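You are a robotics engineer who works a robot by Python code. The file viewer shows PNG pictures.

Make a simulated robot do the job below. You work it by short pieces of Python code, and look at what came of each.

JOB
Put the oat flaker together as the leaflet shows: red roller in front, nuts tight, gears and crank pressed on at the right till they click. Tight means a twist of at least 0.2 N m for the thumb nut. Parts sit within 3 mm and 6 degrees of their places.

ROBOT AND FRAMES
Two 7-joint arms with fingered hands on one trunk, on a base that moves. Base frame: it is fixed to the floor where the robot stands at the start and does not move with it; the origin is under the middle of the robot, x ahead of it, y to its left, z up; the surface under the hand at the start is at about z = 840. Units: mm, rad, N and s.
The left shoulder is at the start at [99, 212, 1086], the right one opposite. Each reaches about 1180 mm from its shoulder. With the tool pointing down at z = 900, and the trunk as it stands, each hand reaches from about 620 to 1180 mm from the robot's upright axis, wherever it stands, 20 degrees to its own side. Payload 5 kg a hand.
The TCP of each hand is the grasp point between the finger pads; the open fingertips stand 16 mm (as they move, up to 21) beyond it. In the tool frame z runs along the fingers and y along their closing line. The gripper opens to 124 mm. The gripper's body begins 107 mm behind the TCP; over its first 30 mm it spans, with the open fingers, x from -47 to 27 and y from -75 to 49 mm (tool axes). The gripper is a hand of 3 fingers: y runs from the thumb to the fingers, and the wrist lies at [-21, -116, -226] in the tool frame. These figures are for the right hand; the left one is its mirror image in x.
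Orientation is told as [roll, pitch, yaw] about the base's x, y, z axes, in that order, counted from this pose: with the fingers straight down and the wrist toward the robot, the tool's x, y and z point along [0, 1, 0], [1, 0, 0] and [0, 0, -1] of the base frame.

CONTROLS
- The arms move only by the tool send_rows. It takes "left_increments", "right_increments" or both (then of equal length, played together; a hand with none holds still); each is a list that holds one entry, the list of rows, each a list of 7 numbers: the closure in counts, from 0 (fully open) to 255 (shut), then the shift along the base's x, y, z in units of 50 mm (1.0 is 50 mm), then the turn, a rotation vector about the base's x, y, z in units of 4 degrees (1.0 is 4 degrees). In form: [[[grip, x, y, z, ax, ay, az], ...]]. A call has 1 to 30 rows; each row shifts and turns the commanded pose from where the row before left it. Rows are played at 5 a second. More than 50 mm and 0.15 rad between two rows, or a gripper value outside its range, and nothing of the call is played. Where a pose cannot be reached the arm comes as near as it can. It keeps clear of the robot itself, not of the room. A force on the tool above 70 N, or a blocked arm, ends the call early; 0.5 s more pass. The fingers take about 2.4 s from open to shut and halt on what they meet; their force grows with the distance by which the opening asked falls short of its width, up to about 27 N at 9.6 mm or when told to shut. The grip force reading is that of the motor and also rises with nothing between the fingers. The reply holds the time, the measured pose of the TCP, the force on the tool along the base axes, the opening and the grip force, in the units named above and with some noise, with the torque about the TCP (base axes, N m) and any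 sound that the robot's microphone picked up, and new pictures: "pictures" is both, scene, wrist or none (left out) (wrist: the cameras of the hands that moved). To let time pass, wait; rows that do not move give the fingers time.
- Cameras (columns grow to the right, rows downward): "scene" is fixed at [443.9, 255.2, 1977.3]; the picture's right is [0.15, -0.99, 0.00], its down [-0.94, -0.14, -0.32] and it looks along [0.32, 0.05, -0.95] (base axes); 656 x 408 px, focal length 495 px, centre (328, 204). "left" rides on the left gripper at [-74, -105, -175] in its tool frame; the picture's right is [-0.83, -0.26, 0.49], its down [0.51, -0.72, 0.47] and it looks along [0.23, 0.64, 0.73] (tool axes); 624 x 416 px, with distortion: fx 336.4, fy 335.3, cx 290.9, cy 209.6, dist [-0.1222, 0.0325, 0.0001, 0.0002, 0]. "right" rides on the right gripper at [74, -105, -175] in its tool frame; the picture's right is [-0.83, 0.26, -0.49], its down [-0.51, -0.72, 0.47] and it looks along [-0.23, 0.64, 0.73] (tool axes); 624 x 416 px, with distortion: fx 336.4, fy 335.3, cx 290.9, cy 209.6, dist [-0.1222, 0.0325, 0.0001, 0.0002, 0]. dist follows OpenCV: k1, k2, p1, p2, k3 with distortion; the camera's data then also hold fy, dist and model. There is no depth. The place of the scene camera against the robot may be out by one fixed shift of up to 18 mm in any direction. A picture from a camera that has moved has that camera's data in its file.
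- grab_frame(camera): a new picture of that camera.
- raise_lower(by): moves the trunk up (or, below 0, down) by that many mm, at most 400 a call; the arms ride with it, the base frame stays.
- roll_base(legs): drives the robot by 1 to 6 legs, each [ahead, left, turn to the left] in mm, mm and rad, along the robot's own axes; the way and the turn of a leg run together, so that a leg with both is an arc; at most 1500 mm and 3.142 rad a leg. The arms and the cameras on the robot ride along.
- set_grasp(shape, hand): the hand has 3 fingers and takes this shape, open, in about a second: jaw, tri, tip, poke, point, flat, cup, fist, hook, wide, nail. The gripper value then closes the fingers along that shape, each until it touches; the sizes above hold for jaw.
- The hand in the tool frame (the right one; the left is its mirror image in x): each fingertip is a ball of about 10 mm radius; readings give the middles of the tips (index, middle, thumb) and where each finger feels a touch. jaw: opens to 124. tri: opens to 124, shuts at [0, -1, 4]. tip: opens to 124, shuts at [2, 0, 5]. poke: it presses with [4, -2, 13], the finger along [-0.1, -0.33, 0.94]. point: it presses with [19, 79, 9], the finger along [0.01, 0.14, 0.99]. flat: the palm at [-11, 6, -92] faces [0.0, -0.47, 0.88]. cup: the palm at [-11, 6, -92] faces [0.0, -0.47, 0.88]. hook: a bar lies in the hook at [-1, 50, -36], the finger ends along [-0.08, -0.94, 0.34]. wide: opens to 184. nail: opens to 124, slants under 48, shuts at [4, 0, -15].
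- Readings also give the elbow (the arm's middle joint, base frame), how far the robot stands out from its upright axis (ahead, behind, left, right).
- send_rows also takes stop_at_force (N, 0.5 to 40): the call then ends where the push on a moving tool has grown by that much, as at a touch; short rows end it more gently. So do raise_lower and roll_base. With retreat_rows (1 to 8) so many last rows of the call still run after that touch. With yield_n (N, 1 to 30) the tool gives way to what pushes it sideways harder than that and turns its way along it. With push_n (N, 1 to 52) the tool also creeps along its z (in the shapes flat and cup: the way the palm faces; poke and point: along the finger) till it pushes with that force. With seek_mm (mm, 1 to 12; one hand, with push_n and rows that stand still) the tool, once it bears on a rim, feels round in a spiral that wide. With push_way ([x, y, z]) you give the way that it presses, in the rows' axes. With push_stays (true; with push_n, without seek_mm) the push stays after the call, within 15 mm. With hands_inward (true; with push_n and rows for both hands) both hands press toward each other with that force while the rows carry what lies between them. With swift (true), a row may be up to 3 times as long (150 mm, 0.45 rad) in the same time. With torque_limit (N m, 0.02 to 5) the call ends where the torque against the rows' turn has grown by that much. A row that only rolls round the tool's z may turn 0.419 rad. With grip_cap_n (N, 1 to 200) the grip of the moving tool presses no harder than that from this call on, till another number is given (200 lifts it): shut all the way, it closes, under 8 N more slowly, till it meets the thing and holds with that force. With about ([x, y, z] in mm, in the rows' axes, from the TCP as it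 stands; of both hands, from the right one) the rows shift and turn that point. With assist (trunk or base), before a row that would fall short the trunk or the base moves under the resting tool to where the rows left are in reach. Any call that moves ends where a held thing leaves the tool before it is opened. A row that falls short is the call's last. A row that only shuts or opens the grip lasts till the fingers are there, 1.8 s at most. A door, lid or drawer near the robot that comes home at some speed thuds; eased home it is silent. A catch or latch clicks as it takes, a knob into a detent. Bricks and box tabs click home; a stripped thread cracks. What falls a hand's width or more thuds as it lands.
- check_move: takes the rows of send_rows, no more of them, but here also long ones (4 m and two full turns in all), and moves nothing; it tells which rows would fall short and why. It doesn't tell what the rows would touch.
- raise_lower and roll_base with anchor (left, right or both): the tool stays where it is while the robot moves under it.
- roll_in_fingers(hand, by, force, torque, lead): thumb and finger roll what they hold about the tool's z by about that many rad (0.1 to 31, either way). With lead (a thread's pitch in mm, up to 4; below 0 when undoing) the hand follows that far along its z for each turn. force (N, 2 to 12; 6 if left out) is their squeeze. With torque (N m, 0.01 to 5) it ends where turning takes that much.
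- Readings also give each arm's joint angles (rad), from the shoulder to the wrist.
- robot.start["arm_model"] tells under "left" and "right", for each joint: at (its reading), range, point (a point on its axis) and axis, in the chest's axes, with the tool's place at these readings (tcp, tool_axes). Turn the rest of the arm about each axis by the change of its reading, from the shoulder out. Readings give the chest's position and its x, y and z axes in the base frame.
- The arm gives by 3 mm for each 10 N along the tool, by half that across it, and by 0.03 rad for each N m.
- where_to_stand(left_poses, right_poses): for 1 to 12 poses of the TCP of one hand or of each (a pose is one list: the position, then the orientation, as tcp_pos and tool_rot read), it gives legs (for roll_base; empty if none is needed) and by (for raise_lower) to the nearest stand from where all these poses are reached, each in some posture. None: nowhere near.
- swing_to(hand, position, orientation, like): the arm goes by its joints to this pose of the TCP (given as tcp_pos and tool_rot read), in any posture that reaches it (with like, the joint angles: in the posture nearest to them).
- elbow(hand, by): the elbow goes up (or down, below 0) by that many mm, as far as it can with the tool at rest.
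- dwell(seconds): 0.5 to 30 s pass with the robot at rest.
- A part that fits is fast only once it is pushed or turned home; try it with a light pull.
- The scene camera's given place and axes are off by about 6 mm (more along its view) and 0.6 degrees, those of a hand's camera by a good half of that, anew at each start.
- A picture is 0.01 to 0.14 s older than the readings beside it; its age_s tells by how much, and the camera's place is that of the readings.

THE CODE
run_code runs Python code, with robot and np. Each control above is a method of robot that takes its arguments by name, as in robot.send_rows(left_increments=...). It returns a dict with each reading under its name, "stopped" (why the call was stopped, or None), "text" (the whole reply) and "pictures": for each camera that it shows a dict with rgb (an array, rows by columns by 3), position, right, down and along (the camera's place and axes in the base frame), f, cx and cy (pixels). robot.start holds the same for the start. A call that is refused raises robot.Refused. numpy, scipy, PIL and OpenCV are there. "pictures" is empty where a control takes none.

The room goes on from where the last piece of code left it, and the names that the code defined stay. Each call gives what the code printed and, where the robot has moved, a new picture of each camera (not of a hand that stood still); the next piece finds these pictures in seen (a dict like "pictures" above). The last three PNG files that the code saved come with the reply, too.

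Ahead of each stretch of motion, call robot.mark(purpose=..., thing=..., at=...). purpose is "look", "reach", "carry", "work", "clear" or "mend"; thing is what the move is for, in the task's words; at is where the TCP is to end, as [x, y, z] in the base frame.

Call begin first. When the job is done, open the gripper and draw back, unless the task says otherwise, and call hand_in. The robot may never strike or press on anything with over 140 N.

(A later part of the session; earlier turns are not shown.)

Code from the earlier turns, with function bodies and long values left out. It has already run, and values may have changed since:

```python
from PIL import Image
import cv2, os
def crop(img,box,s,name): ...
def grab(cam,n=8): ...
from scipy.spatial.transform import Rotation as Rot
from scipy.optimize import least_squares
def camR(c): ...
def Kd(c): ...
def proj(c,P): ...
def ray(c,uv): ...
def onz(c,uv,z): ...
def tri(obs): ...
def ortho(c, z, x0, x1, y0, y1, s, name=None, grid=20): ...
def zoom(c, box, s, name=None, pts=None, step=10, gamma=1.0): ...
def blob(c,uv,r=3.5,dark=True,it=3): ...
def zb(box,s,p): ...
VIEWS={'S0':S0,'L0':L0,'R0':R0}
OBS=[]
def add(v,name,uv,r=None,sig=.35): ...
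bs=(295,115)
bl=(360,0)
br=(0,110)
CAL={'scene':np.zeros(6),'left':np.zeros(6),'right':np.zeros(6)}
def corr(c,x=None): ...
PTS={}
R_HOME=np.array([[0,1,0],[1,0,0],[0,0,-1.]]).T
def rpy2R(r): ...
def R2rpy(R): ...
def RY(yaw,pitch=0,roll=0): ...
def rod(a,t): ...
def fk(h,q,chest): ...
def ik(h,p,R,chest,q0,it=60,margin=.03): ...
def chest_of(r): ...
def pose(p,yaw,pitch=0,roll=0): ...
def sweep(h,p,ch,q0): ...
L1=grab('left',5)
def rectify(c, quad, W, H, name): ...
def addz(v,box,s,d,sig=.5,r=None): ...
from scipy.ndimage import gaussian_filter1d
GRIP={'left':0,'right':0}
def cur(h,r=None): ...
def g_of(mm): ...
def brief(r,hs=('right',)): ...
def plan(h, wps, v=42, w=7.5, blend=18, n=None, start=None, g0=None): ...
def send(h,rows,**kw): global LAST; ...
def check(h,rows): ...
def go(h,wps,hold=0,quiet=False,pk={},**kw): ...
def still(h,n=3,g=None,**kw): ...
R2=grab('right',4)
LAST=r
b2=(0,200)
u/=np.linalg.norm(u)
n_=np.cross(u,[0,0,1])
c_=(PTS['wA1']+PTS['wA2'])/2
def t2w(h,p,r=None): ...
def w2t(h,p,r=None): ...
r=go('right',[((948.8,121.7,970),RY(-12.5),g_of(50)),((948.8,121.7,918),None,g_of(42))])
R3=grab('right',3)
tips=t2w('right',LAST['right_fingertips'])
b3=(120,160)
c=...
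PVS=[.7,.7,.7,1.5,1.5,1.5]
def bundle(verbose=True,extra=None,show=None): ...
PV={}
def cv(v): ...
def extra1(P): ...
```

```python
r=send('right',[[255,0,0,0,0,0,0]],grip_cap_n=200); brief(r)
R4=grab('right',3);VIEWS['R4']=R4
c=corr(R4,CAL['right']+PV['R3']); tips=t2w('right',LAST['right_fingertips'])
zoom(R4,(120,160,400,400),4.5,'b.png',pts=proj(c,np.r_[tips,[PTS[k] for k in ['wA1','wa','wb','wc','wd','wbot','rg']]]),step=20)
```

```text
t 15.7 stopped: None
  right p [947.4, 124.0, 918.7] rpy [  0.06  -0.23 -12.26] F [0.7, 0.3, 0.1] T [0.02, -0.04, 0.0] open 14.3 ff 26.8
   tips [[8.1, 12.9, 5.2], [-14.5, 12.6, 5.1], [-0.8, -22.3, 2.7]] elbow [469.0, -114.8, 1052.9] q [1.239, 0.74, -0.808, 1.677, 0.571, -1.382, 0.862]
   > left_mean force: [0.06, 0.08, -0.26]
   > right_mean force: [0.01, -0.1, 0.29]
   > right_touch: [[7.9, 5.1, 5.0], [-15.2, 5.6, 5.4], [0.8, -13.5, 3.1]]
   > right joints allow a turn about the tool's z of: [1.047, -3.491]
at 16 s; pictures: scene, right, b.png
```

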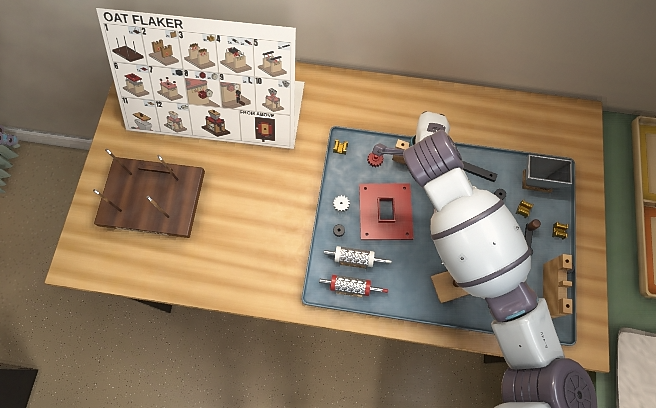

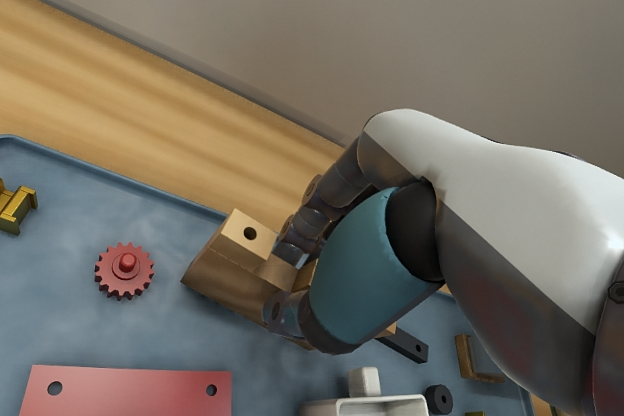

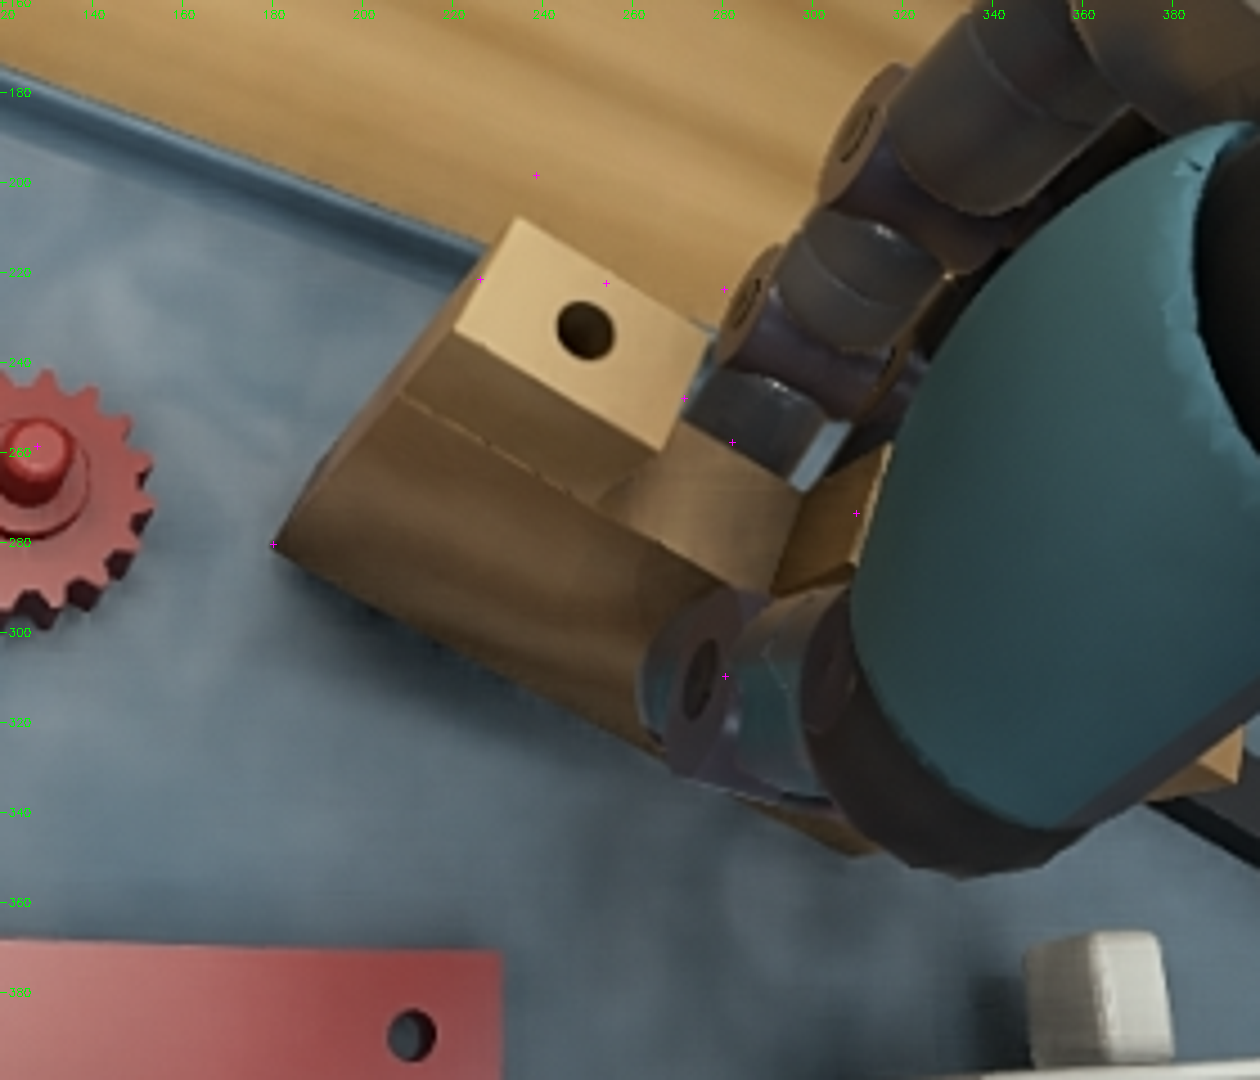

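```python
from scipy.ndimage import map_coordinates, gaussian_filter
def box_edges(lo,hi):
    c=np.array([[x,y,z] for x in (lo[0],hi[0]) for y in (lo[1],hi[1]) for z in (lo[2],hi[2])],float)
    return [(c[i],c[j]) for i in range(8) for j in range(i+1,8) if bin(i^j).count('1')==1]
def prism_edges(poly,y0,y1):
    # polygon in (x,z), extruded along y
    E=[];n=len(poly)
    for i in range(n):
        a,b=poly[i],poly[(i+1)%n]
        for y in (y0,y1):E.append((np.array([a[0],y,a[1]],float),np.array([b[0],y,b[1]],float)))
        E.append((np.array([a[0],y0,a[1]],float),np.array([a[0],y1,a[1]],float)))
    return E
def samp(E,ds=2.,end=1.2):
    P=[];Tn=[]
    for a,b in E:
        L=np.linalg.norm(b-a);t=(b-a)/L
        for s in np.linspace(min(end,L/2),L-min(end,L/2),max(int((L-2*end)/ds)+1,1)):P.append(a+t*s);Tn.append(t)
    return np.array(P),np.array(Tn)
def circ(c,r,axis=2,n=20):
    a=np.linspace(0,2*np.pi,n,endpoint=False);i,j=[(1,2),(2,0),(0,1)][axis]
    P=np.zeros((n,3))+c;Tn=np.zeros((n,3));P[:,i]+=r*np.cos(a);P[:,j]+=r*np.sin(a);Tn[:,i]=-np.sin(a);Tn[:,j]=np.cos(a);return P,Tn
def model(parts,boxes=[],cyls=[]): return dict(P=np.concatenate([p[0] for p in parts]),T=np.concatenate([p[1] for p in parts]),boxes=boxes,cyls=cyls)
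def hidden(M,P,eye):
    d=eye-P;d/=np.linalg.norm(d,axis=1)[:,None];h=np.zeros(len(P),bool)
    for lo,hi in M['boxes']:
        lo=np.array(lo)+.04;hi=np.array(hi)-.04
        with np.errstate(all='ignore'):
            t1=(lo-P)/d;t2=(hi-P)/d
        a=np.minimum(t1,t2).max(1);b=np.maximum(t1,t2).min(1);h|=(b>a)&(b>.05)
    for c,r,ax,l0,l1 in M['cyls']:   # centre, radius, axis, from, to along the axis
        ij=[k for k in range(3) if k!=ax];o=(P-c)[:,ij];e=d[:,ij]
        A=(e*e).sum(1);B=(o*e).sum(1);C=(o*o).sum(1)-(r-.06)**2;disc=B*B-A*C
        with np.errstate(all='ignore'):
            sq=np.sqrt(np.maximum(disc,0));a=(-B-sq)/A;b=(-B+sq)/A
            t1=(l0+.04-(P-c)[:,ax])/d[:,ax];t2=(l1-.04-(P-c)[:,ax])/d[:,ax]
        a=np.maximum(a,np.minimum(t1,t2));b=np.minimum(b,np.maximum(t1,t2));h|=(disc>0)&(b>a)&(b>.05)
    return h
def mpoints(M,pose,c):
    p,R=pose;eye=(c['position']-p)@R;P=[M['P']];Tn=[M['T']]
    for cc,r,ax,l0,l1 in M['cyls']:   # silhouettes
        a=np.eye(3)[ax];e=eye-cc;e=e-a*(e@a);D=np.linalg.norm(e)
        if D<=r*1.01 or l1-l0<3: continue
        e/=D;s=np.cross(a,e)
        for sg in (-1,1):
            q=cc+r*(e*r/D+sg*s*np.sqrt(1-r*r/D/D));A,B=samp([(q+a*l0,q+a*l1)],2.);P.append(A);Tn.append(B)
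    P=np.concatenate(P);Tn=np.concatenate(Tn);k=~hidden(M,P,eye)
    return P[k],Tn[k]
def inpoly(uv,poly):
    pl=np.array(poly,np.float32);return np.array([cv2.pointPolygonTest(pl,(float(u),float(v)),False)>=0 for u,v in uv],bool)
def find_edges(c,W,Tw,rng,masks=(),keep=None,thr=4):
    uv=proj(c,W);t=proj(c,W+Tw*.5)-uv;L=np.linalg.norm(t,axis=1);t/=L[:,None]+1e-9;n=np.c_[-t[:,1],t[:,0]]
    H,Wd=c['rgb'].shape[:2];ok=(uv[:,0]>3)&(uv[:,0]<Wd-4)&(uv[:,1]>3)&(uv[:,1]<H-4)&(L>.05)
    for m in masks: ok&=~inpoly(uv,m)
    if keep is not None: ok&=inpoly(uv,keep)
    s=np.arange(-rng-1,rng+1.01,.25);img=c['rgb'].astype(float);prof=0
    for dt in (-.8,0,.8):
        q=uv[:,None]+n[:,None]*s[None,:,None]+t[:,None]*dt
        prof=prof+np.stack([map_coordinates(img[...,k],[q[...,1],q[...,0]],order=1,mode='nearest') for k in range(3)],-1)/3
    g=np.linalg.norm(gaussian_filter1d(prof,2.2,axis=1,order=1,mode='nearest'),axis=2)*4/np.sqrt(3)
    gw=g*np.exp(-.5*(s/(rng*1.0))**2);gw[:,:4]=0;gw[:,-4:]=0
    pk=np.zeros_like(g,bool);pk[:,1:-1]=(g[:,1:-1]>=g[:,:-2])&(g[:,1:-1]>=g[:,2:]);gw*=pk
    i=np.clip(gw.argmax(1),1,len(s)-2);ar=np.arange(len(i));a,b,cc=g[ar,i-1],g[ar,i],g[ar,i+1]
    off=s[i]+.25*np.clip(.5*(a-cc)/(a-2*b+cc-1e-9),-1,1)
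    ok&=(gw.max(1)>0)&(b>thr)
    return uv+n*off[:,None],n,ok,np.clip(b/15,.3,1)
def fit(M,pose,views,free=(0,1,2,3,4,5),prior=(3,3,3,50,50,50),rngs=(4,3,2,1.5,1.5),pts=(),verbose=True,thr=4):
    # views: list of (camera, masks[, keep]); pts: (camera, model point, pixel); turn about the model's origin, in world axes (mrad)
    p0,R0=np.array(pose[0],float),pose[1];x=np.zeros(6);free=list(free);pr=np.array(prior,float)
    def ps(x): return p0+x[:3],Rot.from_rotvec(x[3:]/1000).as_matrix()@R0
    for rng in rngs:
        D=[];p,R=ps(x)
        for v in views:
            c=v[0];P,Tn=mpoints(M,(p,R),c);e,n,ok,w=find_edges(c,p+P@R.T,Tn@R.T,rng,v[1],v[2] if len(v)>2 else None,thr);D.append((c,P[ok],e[ok],n[ok],w[ok]))
        def f(y):
            xx=x.copy();xx[free]=y;p,R=ps(xx)
            return np.concatenate([((proj(c,p+P@R.T)-e)*n).sum(1)*w/.5 for c,P,e,n,w in D]+[(proj(c,p+R@np.array(q,float))-u)/.25 for c,q,u in pts]+[y/pr[free]])
        s=least_squares(f,x[free],loss='cauchy',f_scale=max(1,rng/1.5));x[free]=s.x
    if verbose: print('fit dx',x,'sd',np.sqrt(np.diag(np.linalg.inv(s.jac.T@s.jac))),'n',[len(d[1]) for d in D],'med px',np.median(np.abs(s.fun)).round(2)*.5)
    return ps(x)
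def pnp(pose,pts,prior=(5,5,5,80,80,80)):
    p0,R0=pose
    def ps(x): return p0+x[:3],Rot.from_rotvec(x[3:]/1000).as_matrix()@R0
    def f(x):
        p,R=ps(x);return np.concatenate([(proj(c,p+R@np.array(q,float))-u)/.5 for c,q,u in pts]+[x/prior])
    s=least_squares(f,np.zeros(6));print('pnp',s.x,'res',(s.fun[:-6]*.5).round(1));return ps(s.x)
def show(c,items,box,s,name,gamma=1.,step=20):
    im=zoom(c,box,s,step=step,gamma=gamma)
    for k,(M,pose) in enumerate(items):
        P,_=mpoints(M,pose,c)
        for u in proj(c,pose[0]+P@pose[1].T):
            if u[0]>-1000: cv2.circle(im,(int((u[0]-box[0]+.5)*s),int((u[1]-box[1]+.5)*s)),1,[(255,0,255),(0,255,255),(0,255,0),(255,128,0)][k%4],-1)
    Image.fromarray(im).save(name)
def Rz(d): return Rot.from_euler('z',d,degrees=True).as_matrix()
def eul(R): return Rot.from_matrix(R).as_euler('xyz',degrees=True)
def wall_model(H=98,nd=18,nw=28,t=18,hr=3.4):
    a=18+nw/2;b=18-nw/2
    poly=[(-60,-H),(60,-H),(60,0),(a,0),(a,-nd),(b,-nd),(b,0),(-b,0),(-b,-nd),(-a,-nd),(-a,0),(-60,0)]
    return model([samp(prism_edges(poly,-t/2,t/2)),circ((46,0,0),hr),circ((-46,0,0),hr)],[((-60,-t/2,-H),(60,t/2,-nd)),((a,-t/2,-nd-1),(60,t/2,0)),((-60,-t/2,-nd-1),(-a,t/2,0)),((-b,-t/2,-nd-1),(b,t/2,0))])
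WALL=wall_model(98,20)
c3=cv('R3');pw=((PTS['wA1']+PTS['wA2'])/2,Rz(77.5))
HM3=[[(255,305),(305,295),(310,250),(330,205),(400,180),(624,150),(624,416),(255,416)]]
pw=fit(WALL,pw,[(c3,HM3),(cv('R0'),[]),(cv('L0'),[]),(cv('R2'),[[(245,315),(300,305),(320,230),(624,150),(624,416),(245,416)]])]);print(pw[0],eul(pw[1]))
show(c3,[(WALL,pw)],(160,180,400,370),5,'a.png')
c4=corr(R4,CAL['right']+PV['R3'])
pw4=pnp(pw,[(c4,q,zb(b3,4.5,u)) for q,u in [((46,0,0),(585,330)),((60,9,0),(455,330)),((60,-9,0),(516,216)),((32,9,0),(661,451)),((60,9,-98),(272,547)),((-60,9,0),(1238,782))]])
HM4=[[(258,300),(275,287),(306,287),(310,250),(330,205),(400,180),(400,310),(375,340),(345,356),(300,342),(260,332)]]
pw4=fit(WALL,pw4,[(c4,HM4)]);print(pw4[0],eul(pw4[1]))
show(c4,[(WALL,pw4)],(160,180,410,370),5,'b.png')
```

```text
fit dx [ 0.01 -0.23 -0.66  4.73  4.73 -3.18] sd [0.08 0.04 0.11 0.82 0.9  1.2 ] n [241, 466, 342, 297] med px 0.22
[947.72 119.9  947.02] [ 0.32 -0.21 77.32]
pnp [ -8.05   1.63   0.28 -20.06 -74.71 -14.93] res [ 0.5  0.3 -0.4  0.   0.3 -0.4 -0.4  0.   0.   0.1 -0.1 -0.2]
fit dx [-0.2   0.05 -0.33  5.67  2.46 -3.16] sd [0.22 0.12 0.43 1.24 1.43 1.85] n [265] med px 0.175
[939.47 121.57 946.96] [-3.89 -0.34 76.29]
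at 16 s; pictures: a.png, b.png
```

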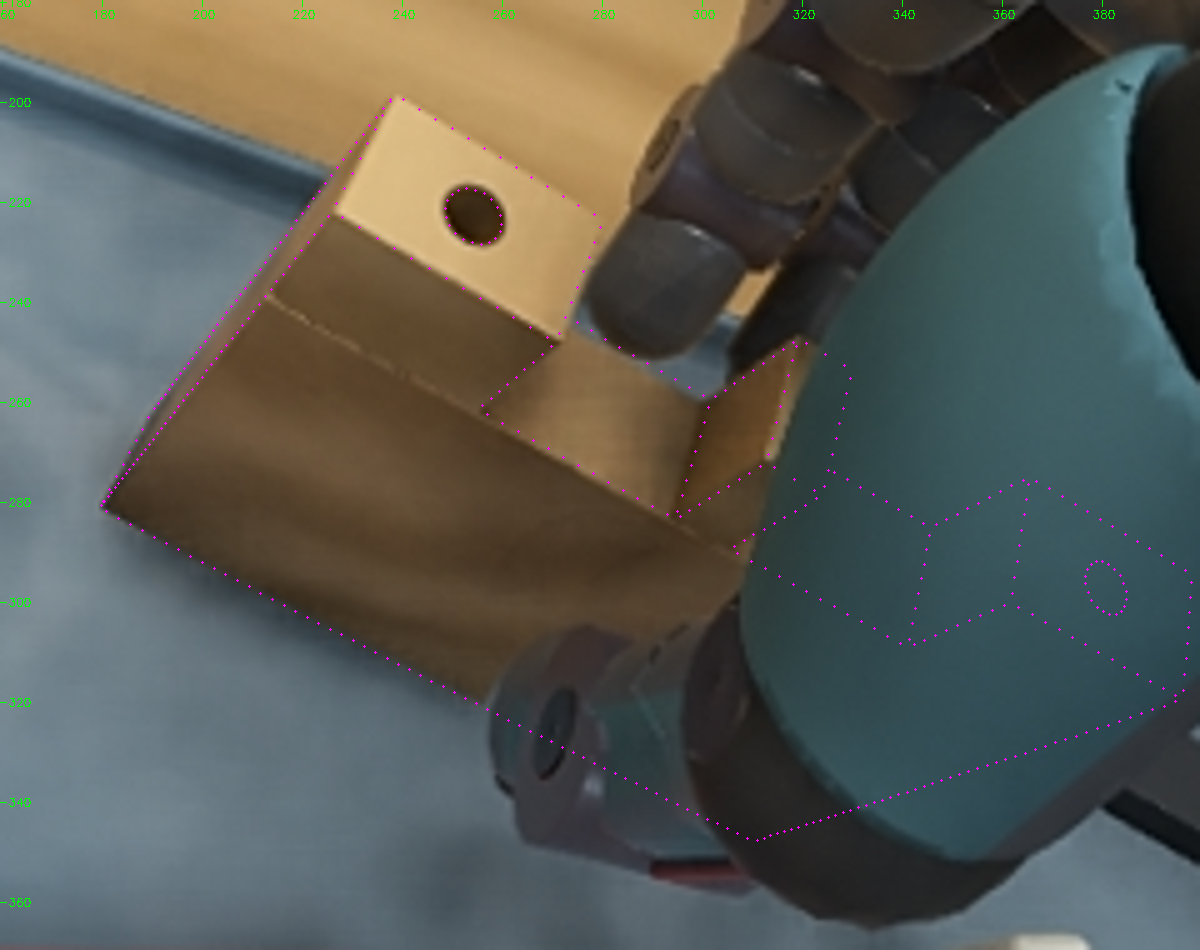

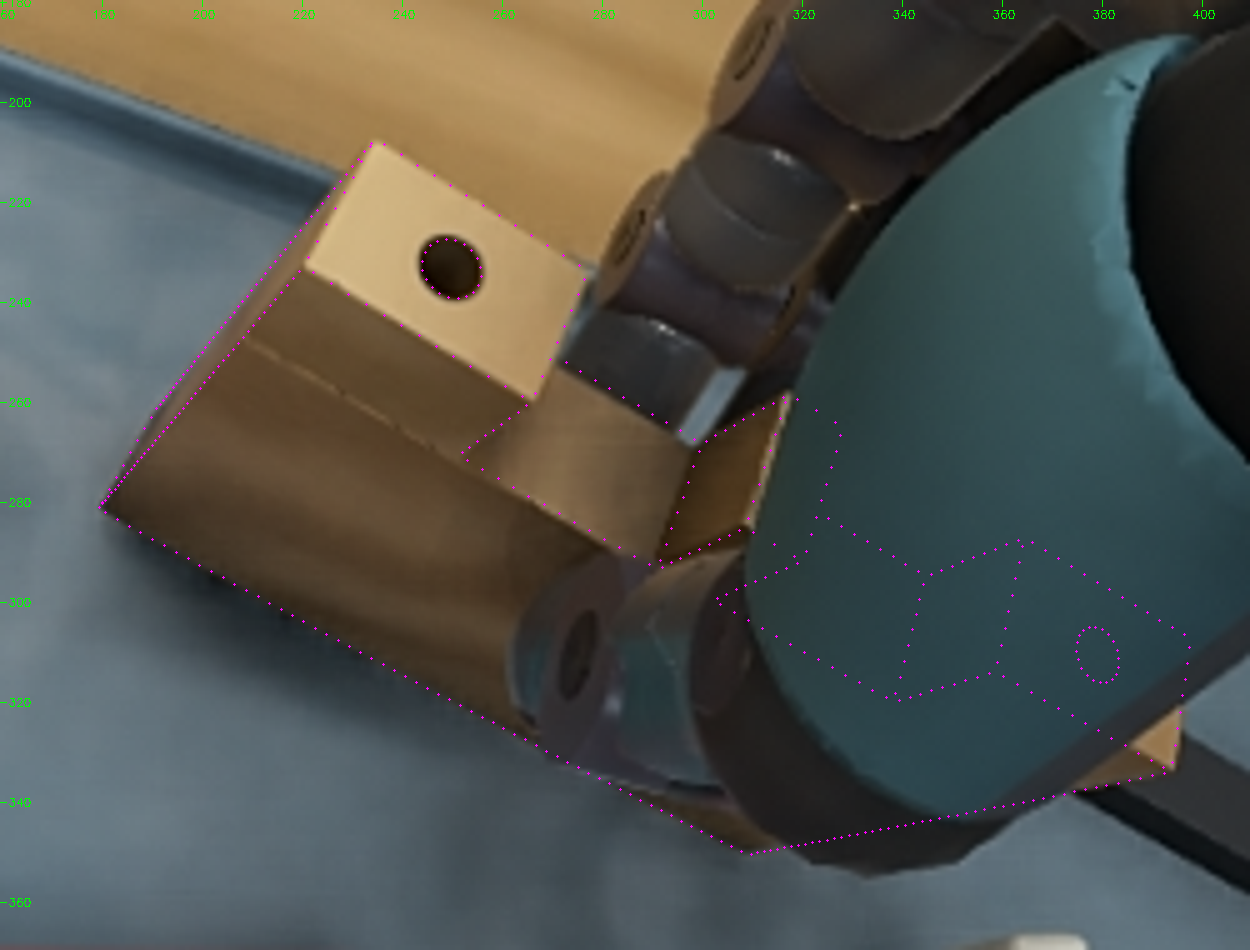

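```python
def ortho_R(R):
    U,_,Vt=np.linalg.svd(R);return U@Vt
MOUNT={}
MOUNT['right']=(w2t('right',R4['position']),ortho_R(cur('right')[1].T@camR(R4).T))
Lx=robot.grab_frame(camera='left')['pictures']['left'];print(Lx['position'],L1['position'])
MOUNT['left']=(w2t('left',Lx['position']),ortho_R(cur('left')[1].T@camR(Lx).T));print(MOUNT)
def tool_of(c):
    # tool pose that belongs to a hand picture (from its reported camera pose)
    t,Rc=MOUNT[c['cam']];R=ortho_R(camR(c).T)@Rc.T;return c['position']-R@t,R
def cam_at(h,p,R):
    t,Rc=MOUNT[h];A=(R@Rc).T;d=dict(R4 if h=='right' else L1);d.update(position=p+R@t,right=A[0],down=A[1],along=A[2],cam=h);return corr(d)
def rel(a,b): return (b[0]-a[0])@a[1],a[1].T@b[1]
def comp(a,b): return a[0]+a[1]@b[0],a[1]@b[1]
def inv(a): return -a[0]@a[1],a[1].T
def look_pose(h,C,Tg,px,roll):
    t,Rc=MOUNT[h];d=np.array(Tg,float)-C;d/=np.linalg.norm(d)
    e=ray(dict(L1,right=[1,0,0],down=[0,1,0],along=[0,0,1]),px)
    Rw=Rot.align_vectors([d,[0,0,-1]],[e,[0,1,0]],weights=[1e4,1])[0].as_matrix();Rw=rod(d,np.radians(roll))@Rw
    R=Rw@Rc.T;return np.array(C)-R@t,R
c4n=corr(R4);pw4n=fit(WALL,pw4,[(c4n,HM4)],rngs=(5,4,3,2,1.5))
INH=rel(tool_of(R4),pw4n);print('in hand',INH[0],eul(R_HOME@INH[1]))
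chest=chest_of(LAST);qL=np.array(LAST['left_joint angles'])
for roll in (-40,-20,0,20,40):
    p,R=look_pose('left',np.array([545,950,1150.]),(770,740,975),(470,190),roll)
    q,ok=ik('left',p,R,chest,qL,200);f=fk('left',q,chest)
    print(roll,p,np.degrees(R2rpy(R)),np.degrees(Rot.from_matrix(R@cur('left')[1].T).magnitude()).round(),ok,q,'elbow',f[2][3],'wrist',f[2][5])
```

```text
[ 578.1  823.8 1311.6] [ 578.   823.9 1312.2]
{'right': (array([  73.64, -104.81, -173.95]), array([[-0.83, -0.51, -0.23],
       [ 0.26, -0.72,  0.64],
       [-0.49,  0.47,  0.73]])), 'left': (array([ -72.54, -105.07, -174.  ]), array([[-0.83,  0.51,  0.23],
       [-0.26, -0.72,  0.64],
       [ 0.49,  0.47,  0.73]]))}
fit dx [ 0.54 -0.57  0.12  0.32 -0.07 -0.18] sd [0.21 0.11 0.41 1.23 1.4  1.82] n [265] med px 0.17
in hand [ -4.46  -6.47 -28.41] [-3.66 -0.29 88.54]
-40 [652.89 911.95 967.01] [-43.57   4.02  16.66] 47.0 True [ 0.24  0.58  0.72  2.    1.28 -1.47  0.41] elbow [149.8  899.57 899.52] wrist [ 503.13 1045.55 1123.51]
-20 [684.04 929.28 986.25] [-33.48 -10.14   6.15] 35.0 True [ 0.28  0.64  0.69  1.95  1.32 -1.37  0.09] elbow [167.75 919.85 914.14] wrist [ 524.43 1055.17 1139.49]
0 [ 712.33  936.13 1014.41] [-20.15 -21.89  -7.53] 31.0 True [ 0.31  0.7   0.65  1.93  1.38 -1.28 -0.21] elbow [181.93 940.36 931.6 ] wrist [ 542.64 1057.13 1160.88]
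20 [ 734.36  931.65 1048.11] [ -2.92 -29.76 -25.06] 39.0 True [ 0.33  0.77  0.61  1.93  1.47 -1.18 -0.52] elbow [189.16 962.73 953.54] wrist [ 556.38 1051.09 1185.2 ]
40 [ 747.47  916.4  1083.26] [ 17.17 -32.14 -45.43] 53.0 True [ 0.33  0.82  0.58  1.96  1.57 -1.11 -0.82] elbow [192.26 980.64 973.37] wrist [ 562.82 1037.99 1209.4 ]
at 16 s; pictures: none, as the robot has not moved
```

```python
TCPR={'R0':([815.4,-95.1,1153.6],[-0.001,0,0]),'L0':([559.3,497.1,1137.8],[-0.001,0,0.002]),'R1':([934.5,302.2,1152.8],[0,0,-0.009]),'L1':([683.3,896.1,1137.0],[0,0.001,-0.007]),
 'R2':([948.2,116.7,1003.5],np.radians([-0.17,0.17,-12.49])),'R3':([947.6,123.9,918.5],np.radians([0.06,-0.23,-12.26])),'R4':([947.4,124.0,918.7],np.radians([0.06,-0.23,-12.26]))}
for v,(p,e) in TCPR.items():
    c=VIEWS[v];R=rpy2R(e);Rc=R.T@ortho_R(camR(c).T)
    print(v,(c['position']-p)@R,Rot.from_matrix(Rc@MOUNT[c['cam']][1].T).as_rotvec()*1000)
V0={v:dict(VIEWS[v]) for v in VIEWS}; CAL0={k:v.copy() for k,v in CAL.items()}; PV0=dict(PV)
MT={'right':np.array([74,-105,-175.]),'left':np.array([-74,-105,-175.])}
for v,(p,e) in TCPR.items():
    c=dict(V0[v]);R=rpy2R(e);A=(R@MOUNT[c['cam']][1]).T;c.update(position=p+R@MT[c['cam']],right=A[0],down=A[1],along=A[2]);VIEWS[v]=c
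OBS[:]=[o for o in OBS if o[1]!='wn']
bundle(extra=extra1,show=['wA1','wA2','wbot','t_bl','t_br','t_fl','t_fr','f_fr'])
```

```text
R0 [  73.43 -104.9  -173.37] [ 1.13  2.78 -0.7 ]
L0 [ -74.67 -103.65 -174.93] [-0.43  1.23  2.72]
R1 [  72.48 -103.06 -175.  ] [ 2.1   0.95 -2.01]
L1 [ -72.94 -104.97 -175.1 ] [-1.03 -0.3   1.9 ]
R2 [  75.23 -106.61 -175.71] [ 2.39  0.27 -1.08]
R3 [  73.75 -104.83 -174.05] [ 0.49 -0.14  0.46]
R4 [  73.65 -104.81 -173.95] [ 0.01 -0.05  0.02]
scene [ 0.72  2.99 27.32 -4.31 -1.89  0.05] +- [3.7  3.99 2.73 3.41 2.67 1.94]
left [-0.91  0.03  2.96 -1.65 -2.36  0.97] +- [2.04 2.01 2.21 2.81 2.34 2.26]
right [ 3.2   2.14 -2.38  3.11  1.7  -1.65] +- [2.19 2.02 2.11 2.57 2.18 1.99]
L0 rms 0.22 [ 0.04  0.05  0.17 -0.62 -0.01  0.32] []
L1 rms 0.25 [-0.11 -0.05  0.03  0.46 -0.2  -0.23] []
R0 rms 0.24 [ 0.2  -0.47 -0.21  0.3  -0.28  1.12] []
R1 rms 0.18 [ 0.47 -0.04 -0.05  0.06  0.69 -0.28] []
R2 rms 0.14 [-0.04  0.16 -0.23 -0.09 -0.87 -0.95] []
R3 rms 0.17 [-0.41  0.51  0.31  0.    0.6  -0.01] []
S0 rms 0.21  []
wA1 [956.68 163.76 948.35] [2.05 2.11 2.4 ]
wA2 [937.11  73.97 948.38] [2.08 2.14 2.41]
wbot [951.11 179.2  850.49] [2.07 2.11 2.66]
t_bl [ 813.91  785.07 1001.49] [2.28 2.13 2.41]
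t_br [ 817.18  673.07 1001.65] [2.2  2.09 2.4 ]
t_fl [ 722.97  783.35 1001.59] [2.16 2.09 2.41]
t_fr [ 725.19  671.41 1001.65] [2.09 2.05 2.4 ]
f_fr [725.15 671.44 867.24] [2.1  2.06 2.7 ]
at 16 s; pictures: none, as the robot has not moved
```

```python
def snap(h,name=None,n=3):
    c=grab(h,n)
    if h!='scene':
        p,R=cur(h);c['rep']=(c['position'].copy(),camR(c).copy());A=(R@MOUNT[h][1]).T
        c.update(position=p+R@MT[h],right=A[0],down=A[1],along=A[2]);c['tool']=(p,R);c['tips']=np.array(LAST[h+'_fingertips'])
    if name: VIEWS[name]=c
    return c
MOUNT={h:(MT[h],MOUNT[h][1]) for h in MT}
def go2(wr,wl,hold=0,pk={},**kw):
    global LAST
    n=max(len(plan('right',wr,**pk)),len(plan('left',wl,**pk)))
    a=plan('right',wr,n=n,**pk);b=plan('left',wl,n=n,**pk)
    a+=[[a[-1][0]]+[0]*6]*hold;b+=[[b[-1][0]]+[0]*6]*hold
    if len(a)<=30:
        t=robot.check_move(right_increments=[a],left_increments=[b])['text']
        if not t.startswith('every row is in reach'): raise RuntimeError(t)
    for i in range(0,len(a),30):
        r=robot.send_rows(right_increments=[a[i:i+30]],left_increments=[b[i:i+30]],**kw);LAST=r;GRIP['right']=a[i:i+30][-1][0];GRIP['left']=b[i:i+30][-1][0]
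        if r['stopped']:break
    brief(r,('right','left'));return r
c4n=corr(VIEWS['R4']);pw4n=fit(WALL,pw4,[(c4n,HM4)],rngs=(5,4,3,2,1.5))
INH=rel(tool_of(VIEWS['R4']),pw4n);print('in hand',INH[0],eul(R_HOME@INH[1]))
cL=(PTS['t_bl']+PTS['t_fl'])/2
tp,tR=comp((cL+[0,0,98+18],Rz(181.3)),inv(INH));print(tp,np.degrees(R2rpy(tR)))
lp,lR=look_pose('left',np.array([545,950,1150.]),(770,740,975),(470,190),10)
p0,R0_=cur('right')
robot.mark(purpose='carry',thing='first side wall onto the left studs',at=tp.tolist())
r=go2([(p0+[0,0,90],None,255),(np.array([870,380,1085.]),RY(30)),(tp+[0,-60,8],tR),(tp,tR)],[(lp+[-15,10,40],lR,255),(lp,lR,255)],pk=dict(v=40))
R5=snap('right','R5');L5=snap('left','L5')
```

```text
fit dx [-0.47 -1.18  1.09  0.53  1.08  1.71] sd [0.21 0.12 0.42 1.24 1.4  1.84] n [265] med px 0.175
in hand [ -5.28  -7.32 -29.39] [-3.6  -0.29 88.65]
[ 763.02  789.42 1087.73] [-0.2   3.6  92.66]
t 20.6 stopped: None
  right p [763.9, 787.9, 1089.4] rpy [ 0.   3.9 92.3] F [-0.5, 0.1, -1.2] T [0.01, -0.03, -0.04] open 10.8 ff 27.3
   tips [[10.2, 11.2, 4.9], [-16.1, 13.1, 4.0], [-1.2, -20.4, 3.4]] elbow [645.4, 279.5, 1227.5] q [1.834, -0.119, -1.299, 1.251, 1.513, -1.244, -0.302]
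  left p [726.9, 937.7, 1028.7] rpy [-11.97 -26.3  -15.87] F [-0.5, -0.7, -0.2] T [-0.01, 0.01, -0.02] open 0.1 ff 26.9
   tips [[-8.9, 7.1, 4.7], [15.0, 3.6, 3.2], [2.0, -2.1, 2.3]] elbow [195.6, 946.6, 935.3] q [0.353, 0.712, 0.635, 1.918, 1.41, -1.262, -0.375]
   > right_touch: [[10.2, 3.7, 5.5], [-15.4, 6.9, 5.1], [-0.2, -13.1, 3.4]]
   > left joints allow a turn about the tool's z of: [2.967, -1.745]
   > right joints allow a turn about the tool's z of: [2.094, -0.873]
at 22 s; pictures: scene, right, left
```

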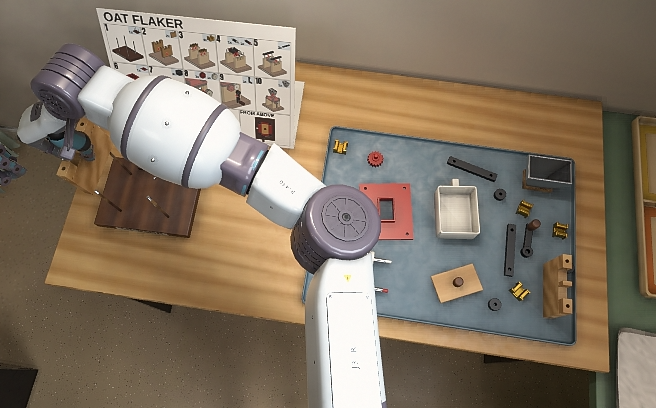

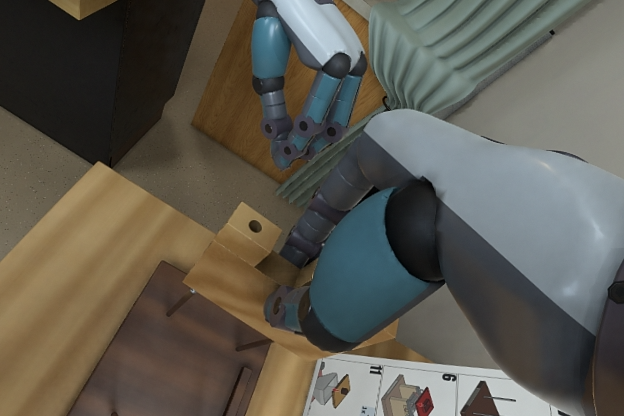

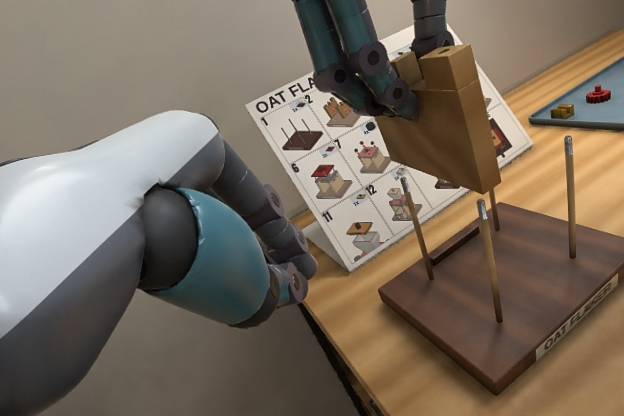

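```python
names=['t_bl','t_br','t_fl','t_fr','f_bl','f_br','f_fl','f_fr','c_bl','c_fl','l_tl','l_bl','l_br','rg']
zoom(L5,(364,120,624,400),4.5,'a.png',pts=proj(corr(L5),[PTS[k] for k in names]),step=20,gamma=.7)
zoom(R5,(120,190,420,416),4.5,'b.png',pts=proj(corr(R5),[PTS[k] for k in names]),step=20,gamma=.6)
for c in (L5,R5): print(c['rep'][0]-c['position'])
```

```text
[ 0.74 -1.04  0.08]
[ 0.11 -1.13 -2.03]
at 22 s; pictures: a.png, b.png
```

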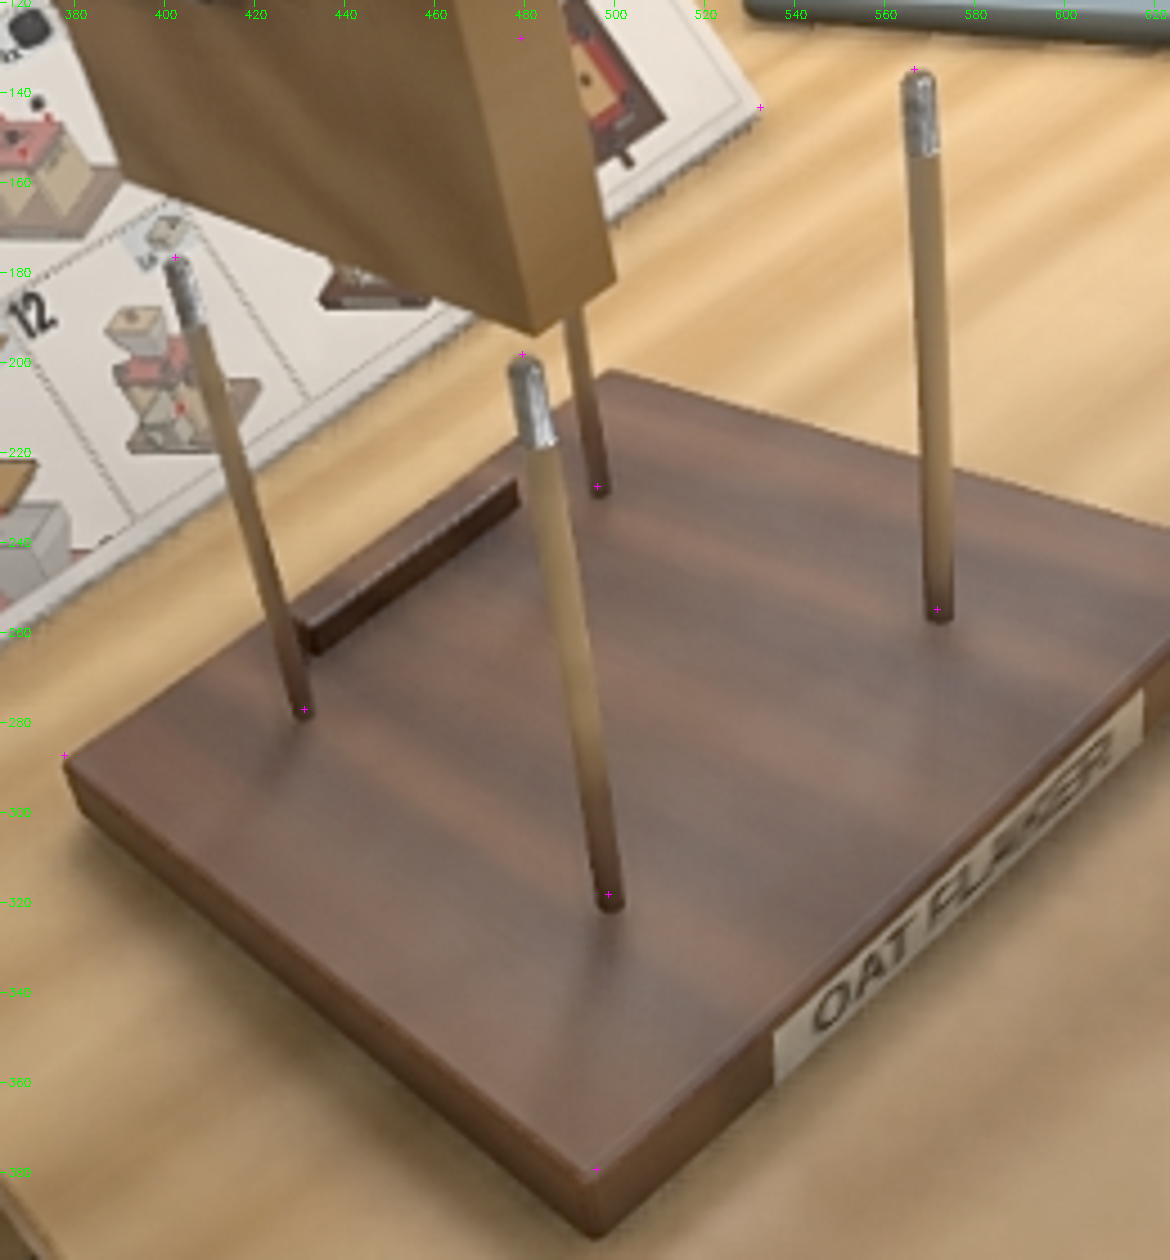

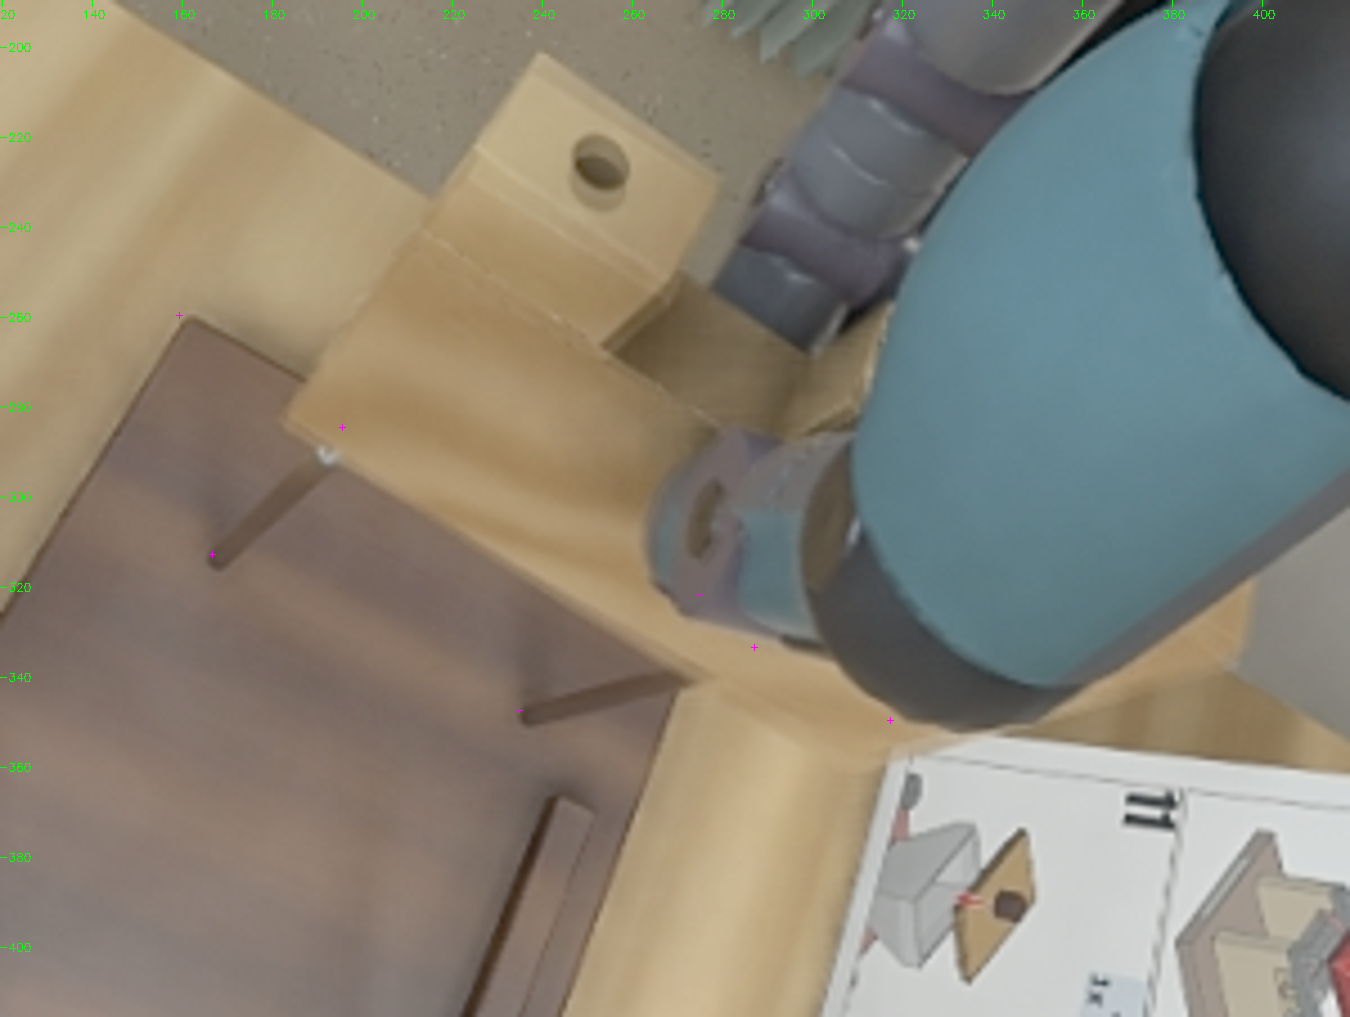

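```python
F=[robot.grab_frame(camera='right')['pictures']['right'] for _ in range(4)]
print([blob(f,(252,228),10) for f in F],[f['position'] for f in F], blob(seen['right'],(252,228),10))
r=robot.dwell(seconds=.5);LAST=r;brief(r)
F+=[robot.grab_frame(camera='right')['pictures']['right'] for _ in range(2)]
print([blob(f,(252,228),10) for f in F[4:]])
zoom(F[-1],(120,190,420,416),4.5,'b.png',step=20,gamma=.7)
```

```text
[array([251.77, 234.13]), array([251.77, 234.1 ]), array([251.78, 234.1 ]), array([253.29, 231.86])] [array([ 693.8,  690.9, 1269.1]), array([ 693.8,  690.9, 1269. ]), array([ 693.8,  690.9, 1269. ]), array([ 693.8,  690.9, 1269.1])] [254.45 226.19]
t 25.9 stopped: None
  right p [763.8, 787.7, 1089.5] rpy [ 0.    3.72 92.19] F [-0.1, 0.5, -2.4] T [-0.01, -0.01, -0.04] open 10.1 ff 26.7
   tips [[3.6, 10.8, 3.8], [-14.7, 11.8, 3.9], [-1.0, -20.9, 2.8]] elbow [643.9, 278.3, 1230.9] q [1.833, -0.117, -1.297, 1.253, 1.511, -1.243, -0.3]
   > left_mean force: [0.01, -0.28, -0.13]
   > right_mean force: [0.49, 0.39, -1.31]
   > right_touch: [[4.4, 4.6, 3.8], [-15.3, 3.8, 4.2], [-0.7, -14.2, 3.3]]
[array([253.88, 229.02]), array([253.87, 229.12])]
at 27 s; pictures: scene, b.png
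```

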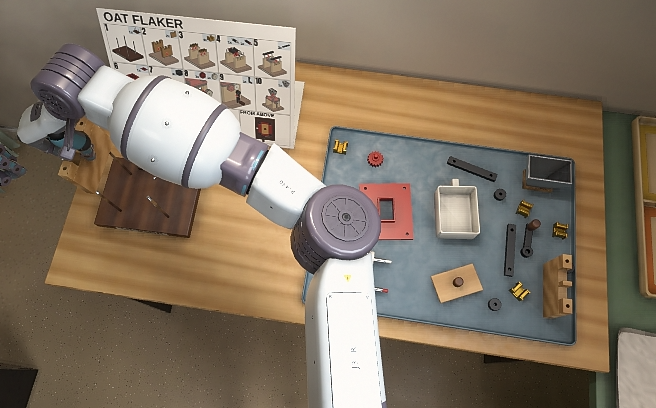

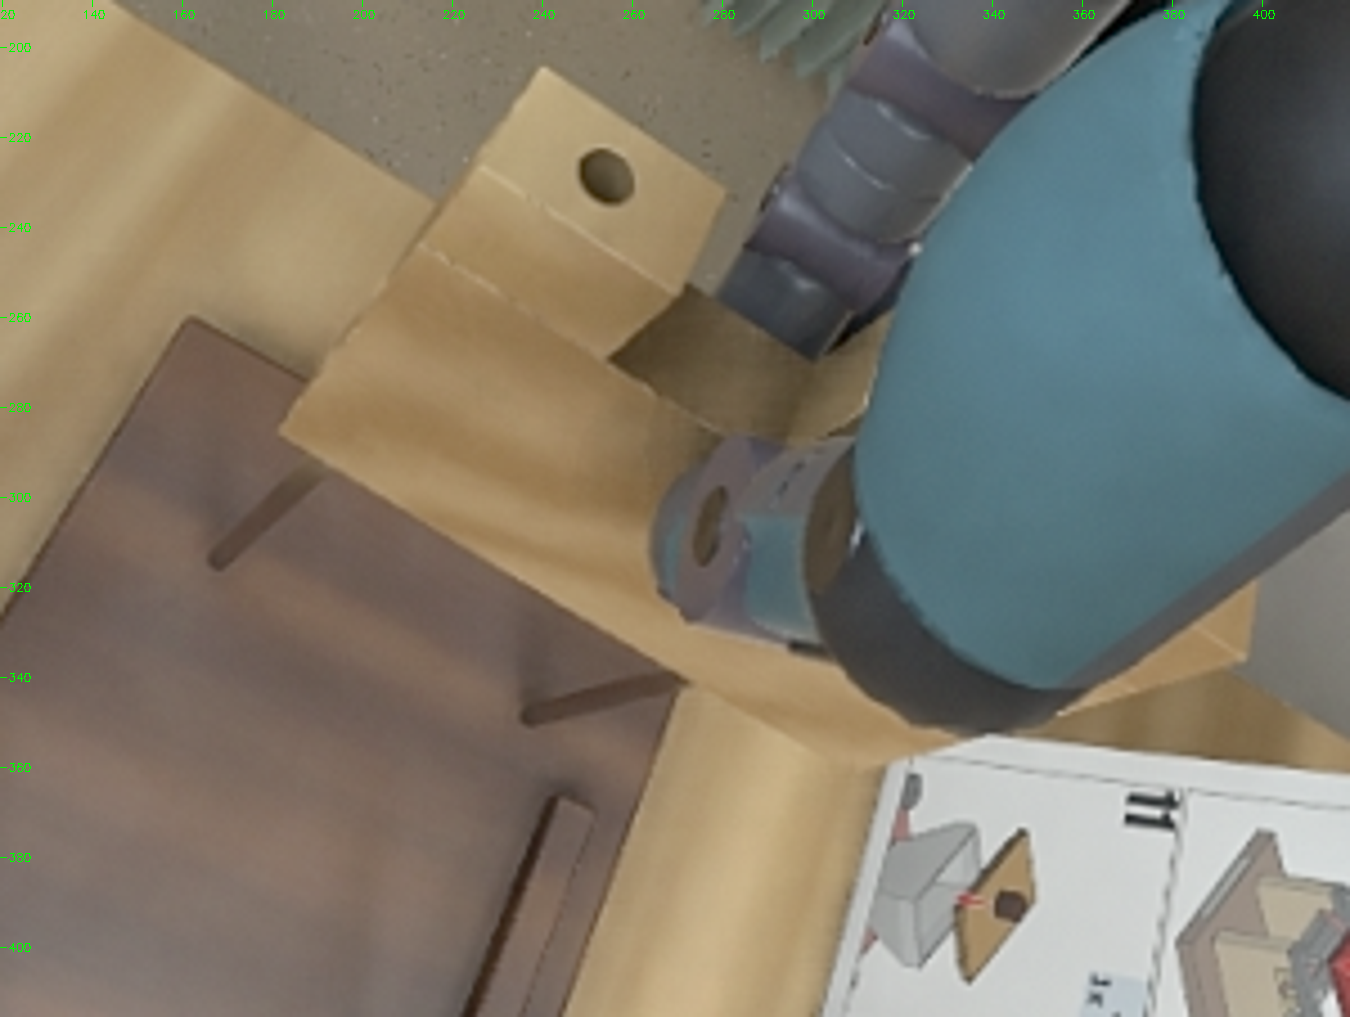

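```python
r=still('right',3,grip_cap_n=12);brief(r)
def watch(h,uv,rad,n=4):
    global LAST
    for i in range(n):
        r=robot.dwell(seconds=.5);LAST=r;f=robot.grab_frame(camera=h)['pictures'][h]
        print(r['t'],blob(f,uv,rad),r[h+'_fingertips'],r[h+'_opening'],r[h+'_finger_force'])
watch('right',(252,229),10)
```

```text
t 29.7 stopped: None
  right p [763.8, 787.7, 1089.5] rpy [ 0.    3.72 92.19] F [-0.2, 0.2, -1.2] T [0.03, 0.04, -0.01] open 12.2 ff 12.6
   tips [[8.6, 11.5, 5.0], [-15.6, 13.6, 4.3], [-1.9, -20.9, 3.2]] elbow [643.9, 278.3, 1230.9] q [1.833, -0.117, -1.297, 1.253, 1.511, -1.243, -0.3]
   > left_mean force: [-0.03, -0.16, -0.09]
   > right_mean force: [-0.05, -0.16, -1.28]
   > right_touch: [[7.5, 4.2, 4.7], [-16.8, 7.3, 4.4], [-1.1, -13.2, 4.1]]
   > right joints allow a turn about the tool's z of: [2.094, -0.873]
30.4 [250.76 235.9 ] [[8.6, 11.5, 5.0], [-15.6, 13.6, 4.3], [-0.8, -21.4, 4.2]] 11.5 12.2
31.4 [250.77 235.92] [[8.6, 11.5, 5.0], [-15.6, 13.6, 4.3], [-0.8, -21.4, 4.2]] 11.5 12.2
32.4 [250.16 235.31] [[8.6, 11.5, 5.0], [-15.6, 13.6, 4.3], [-0.8, -21.4, 4.2]] 11.5 12.1
33.3 [250.02 235.14] [[8.6, 11.5, 5.0], [-16.3, 13.3, 4.9], [0.8, -22.2, 4.3]] 11.1 12.1
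at 34 s; pictures: scene
```

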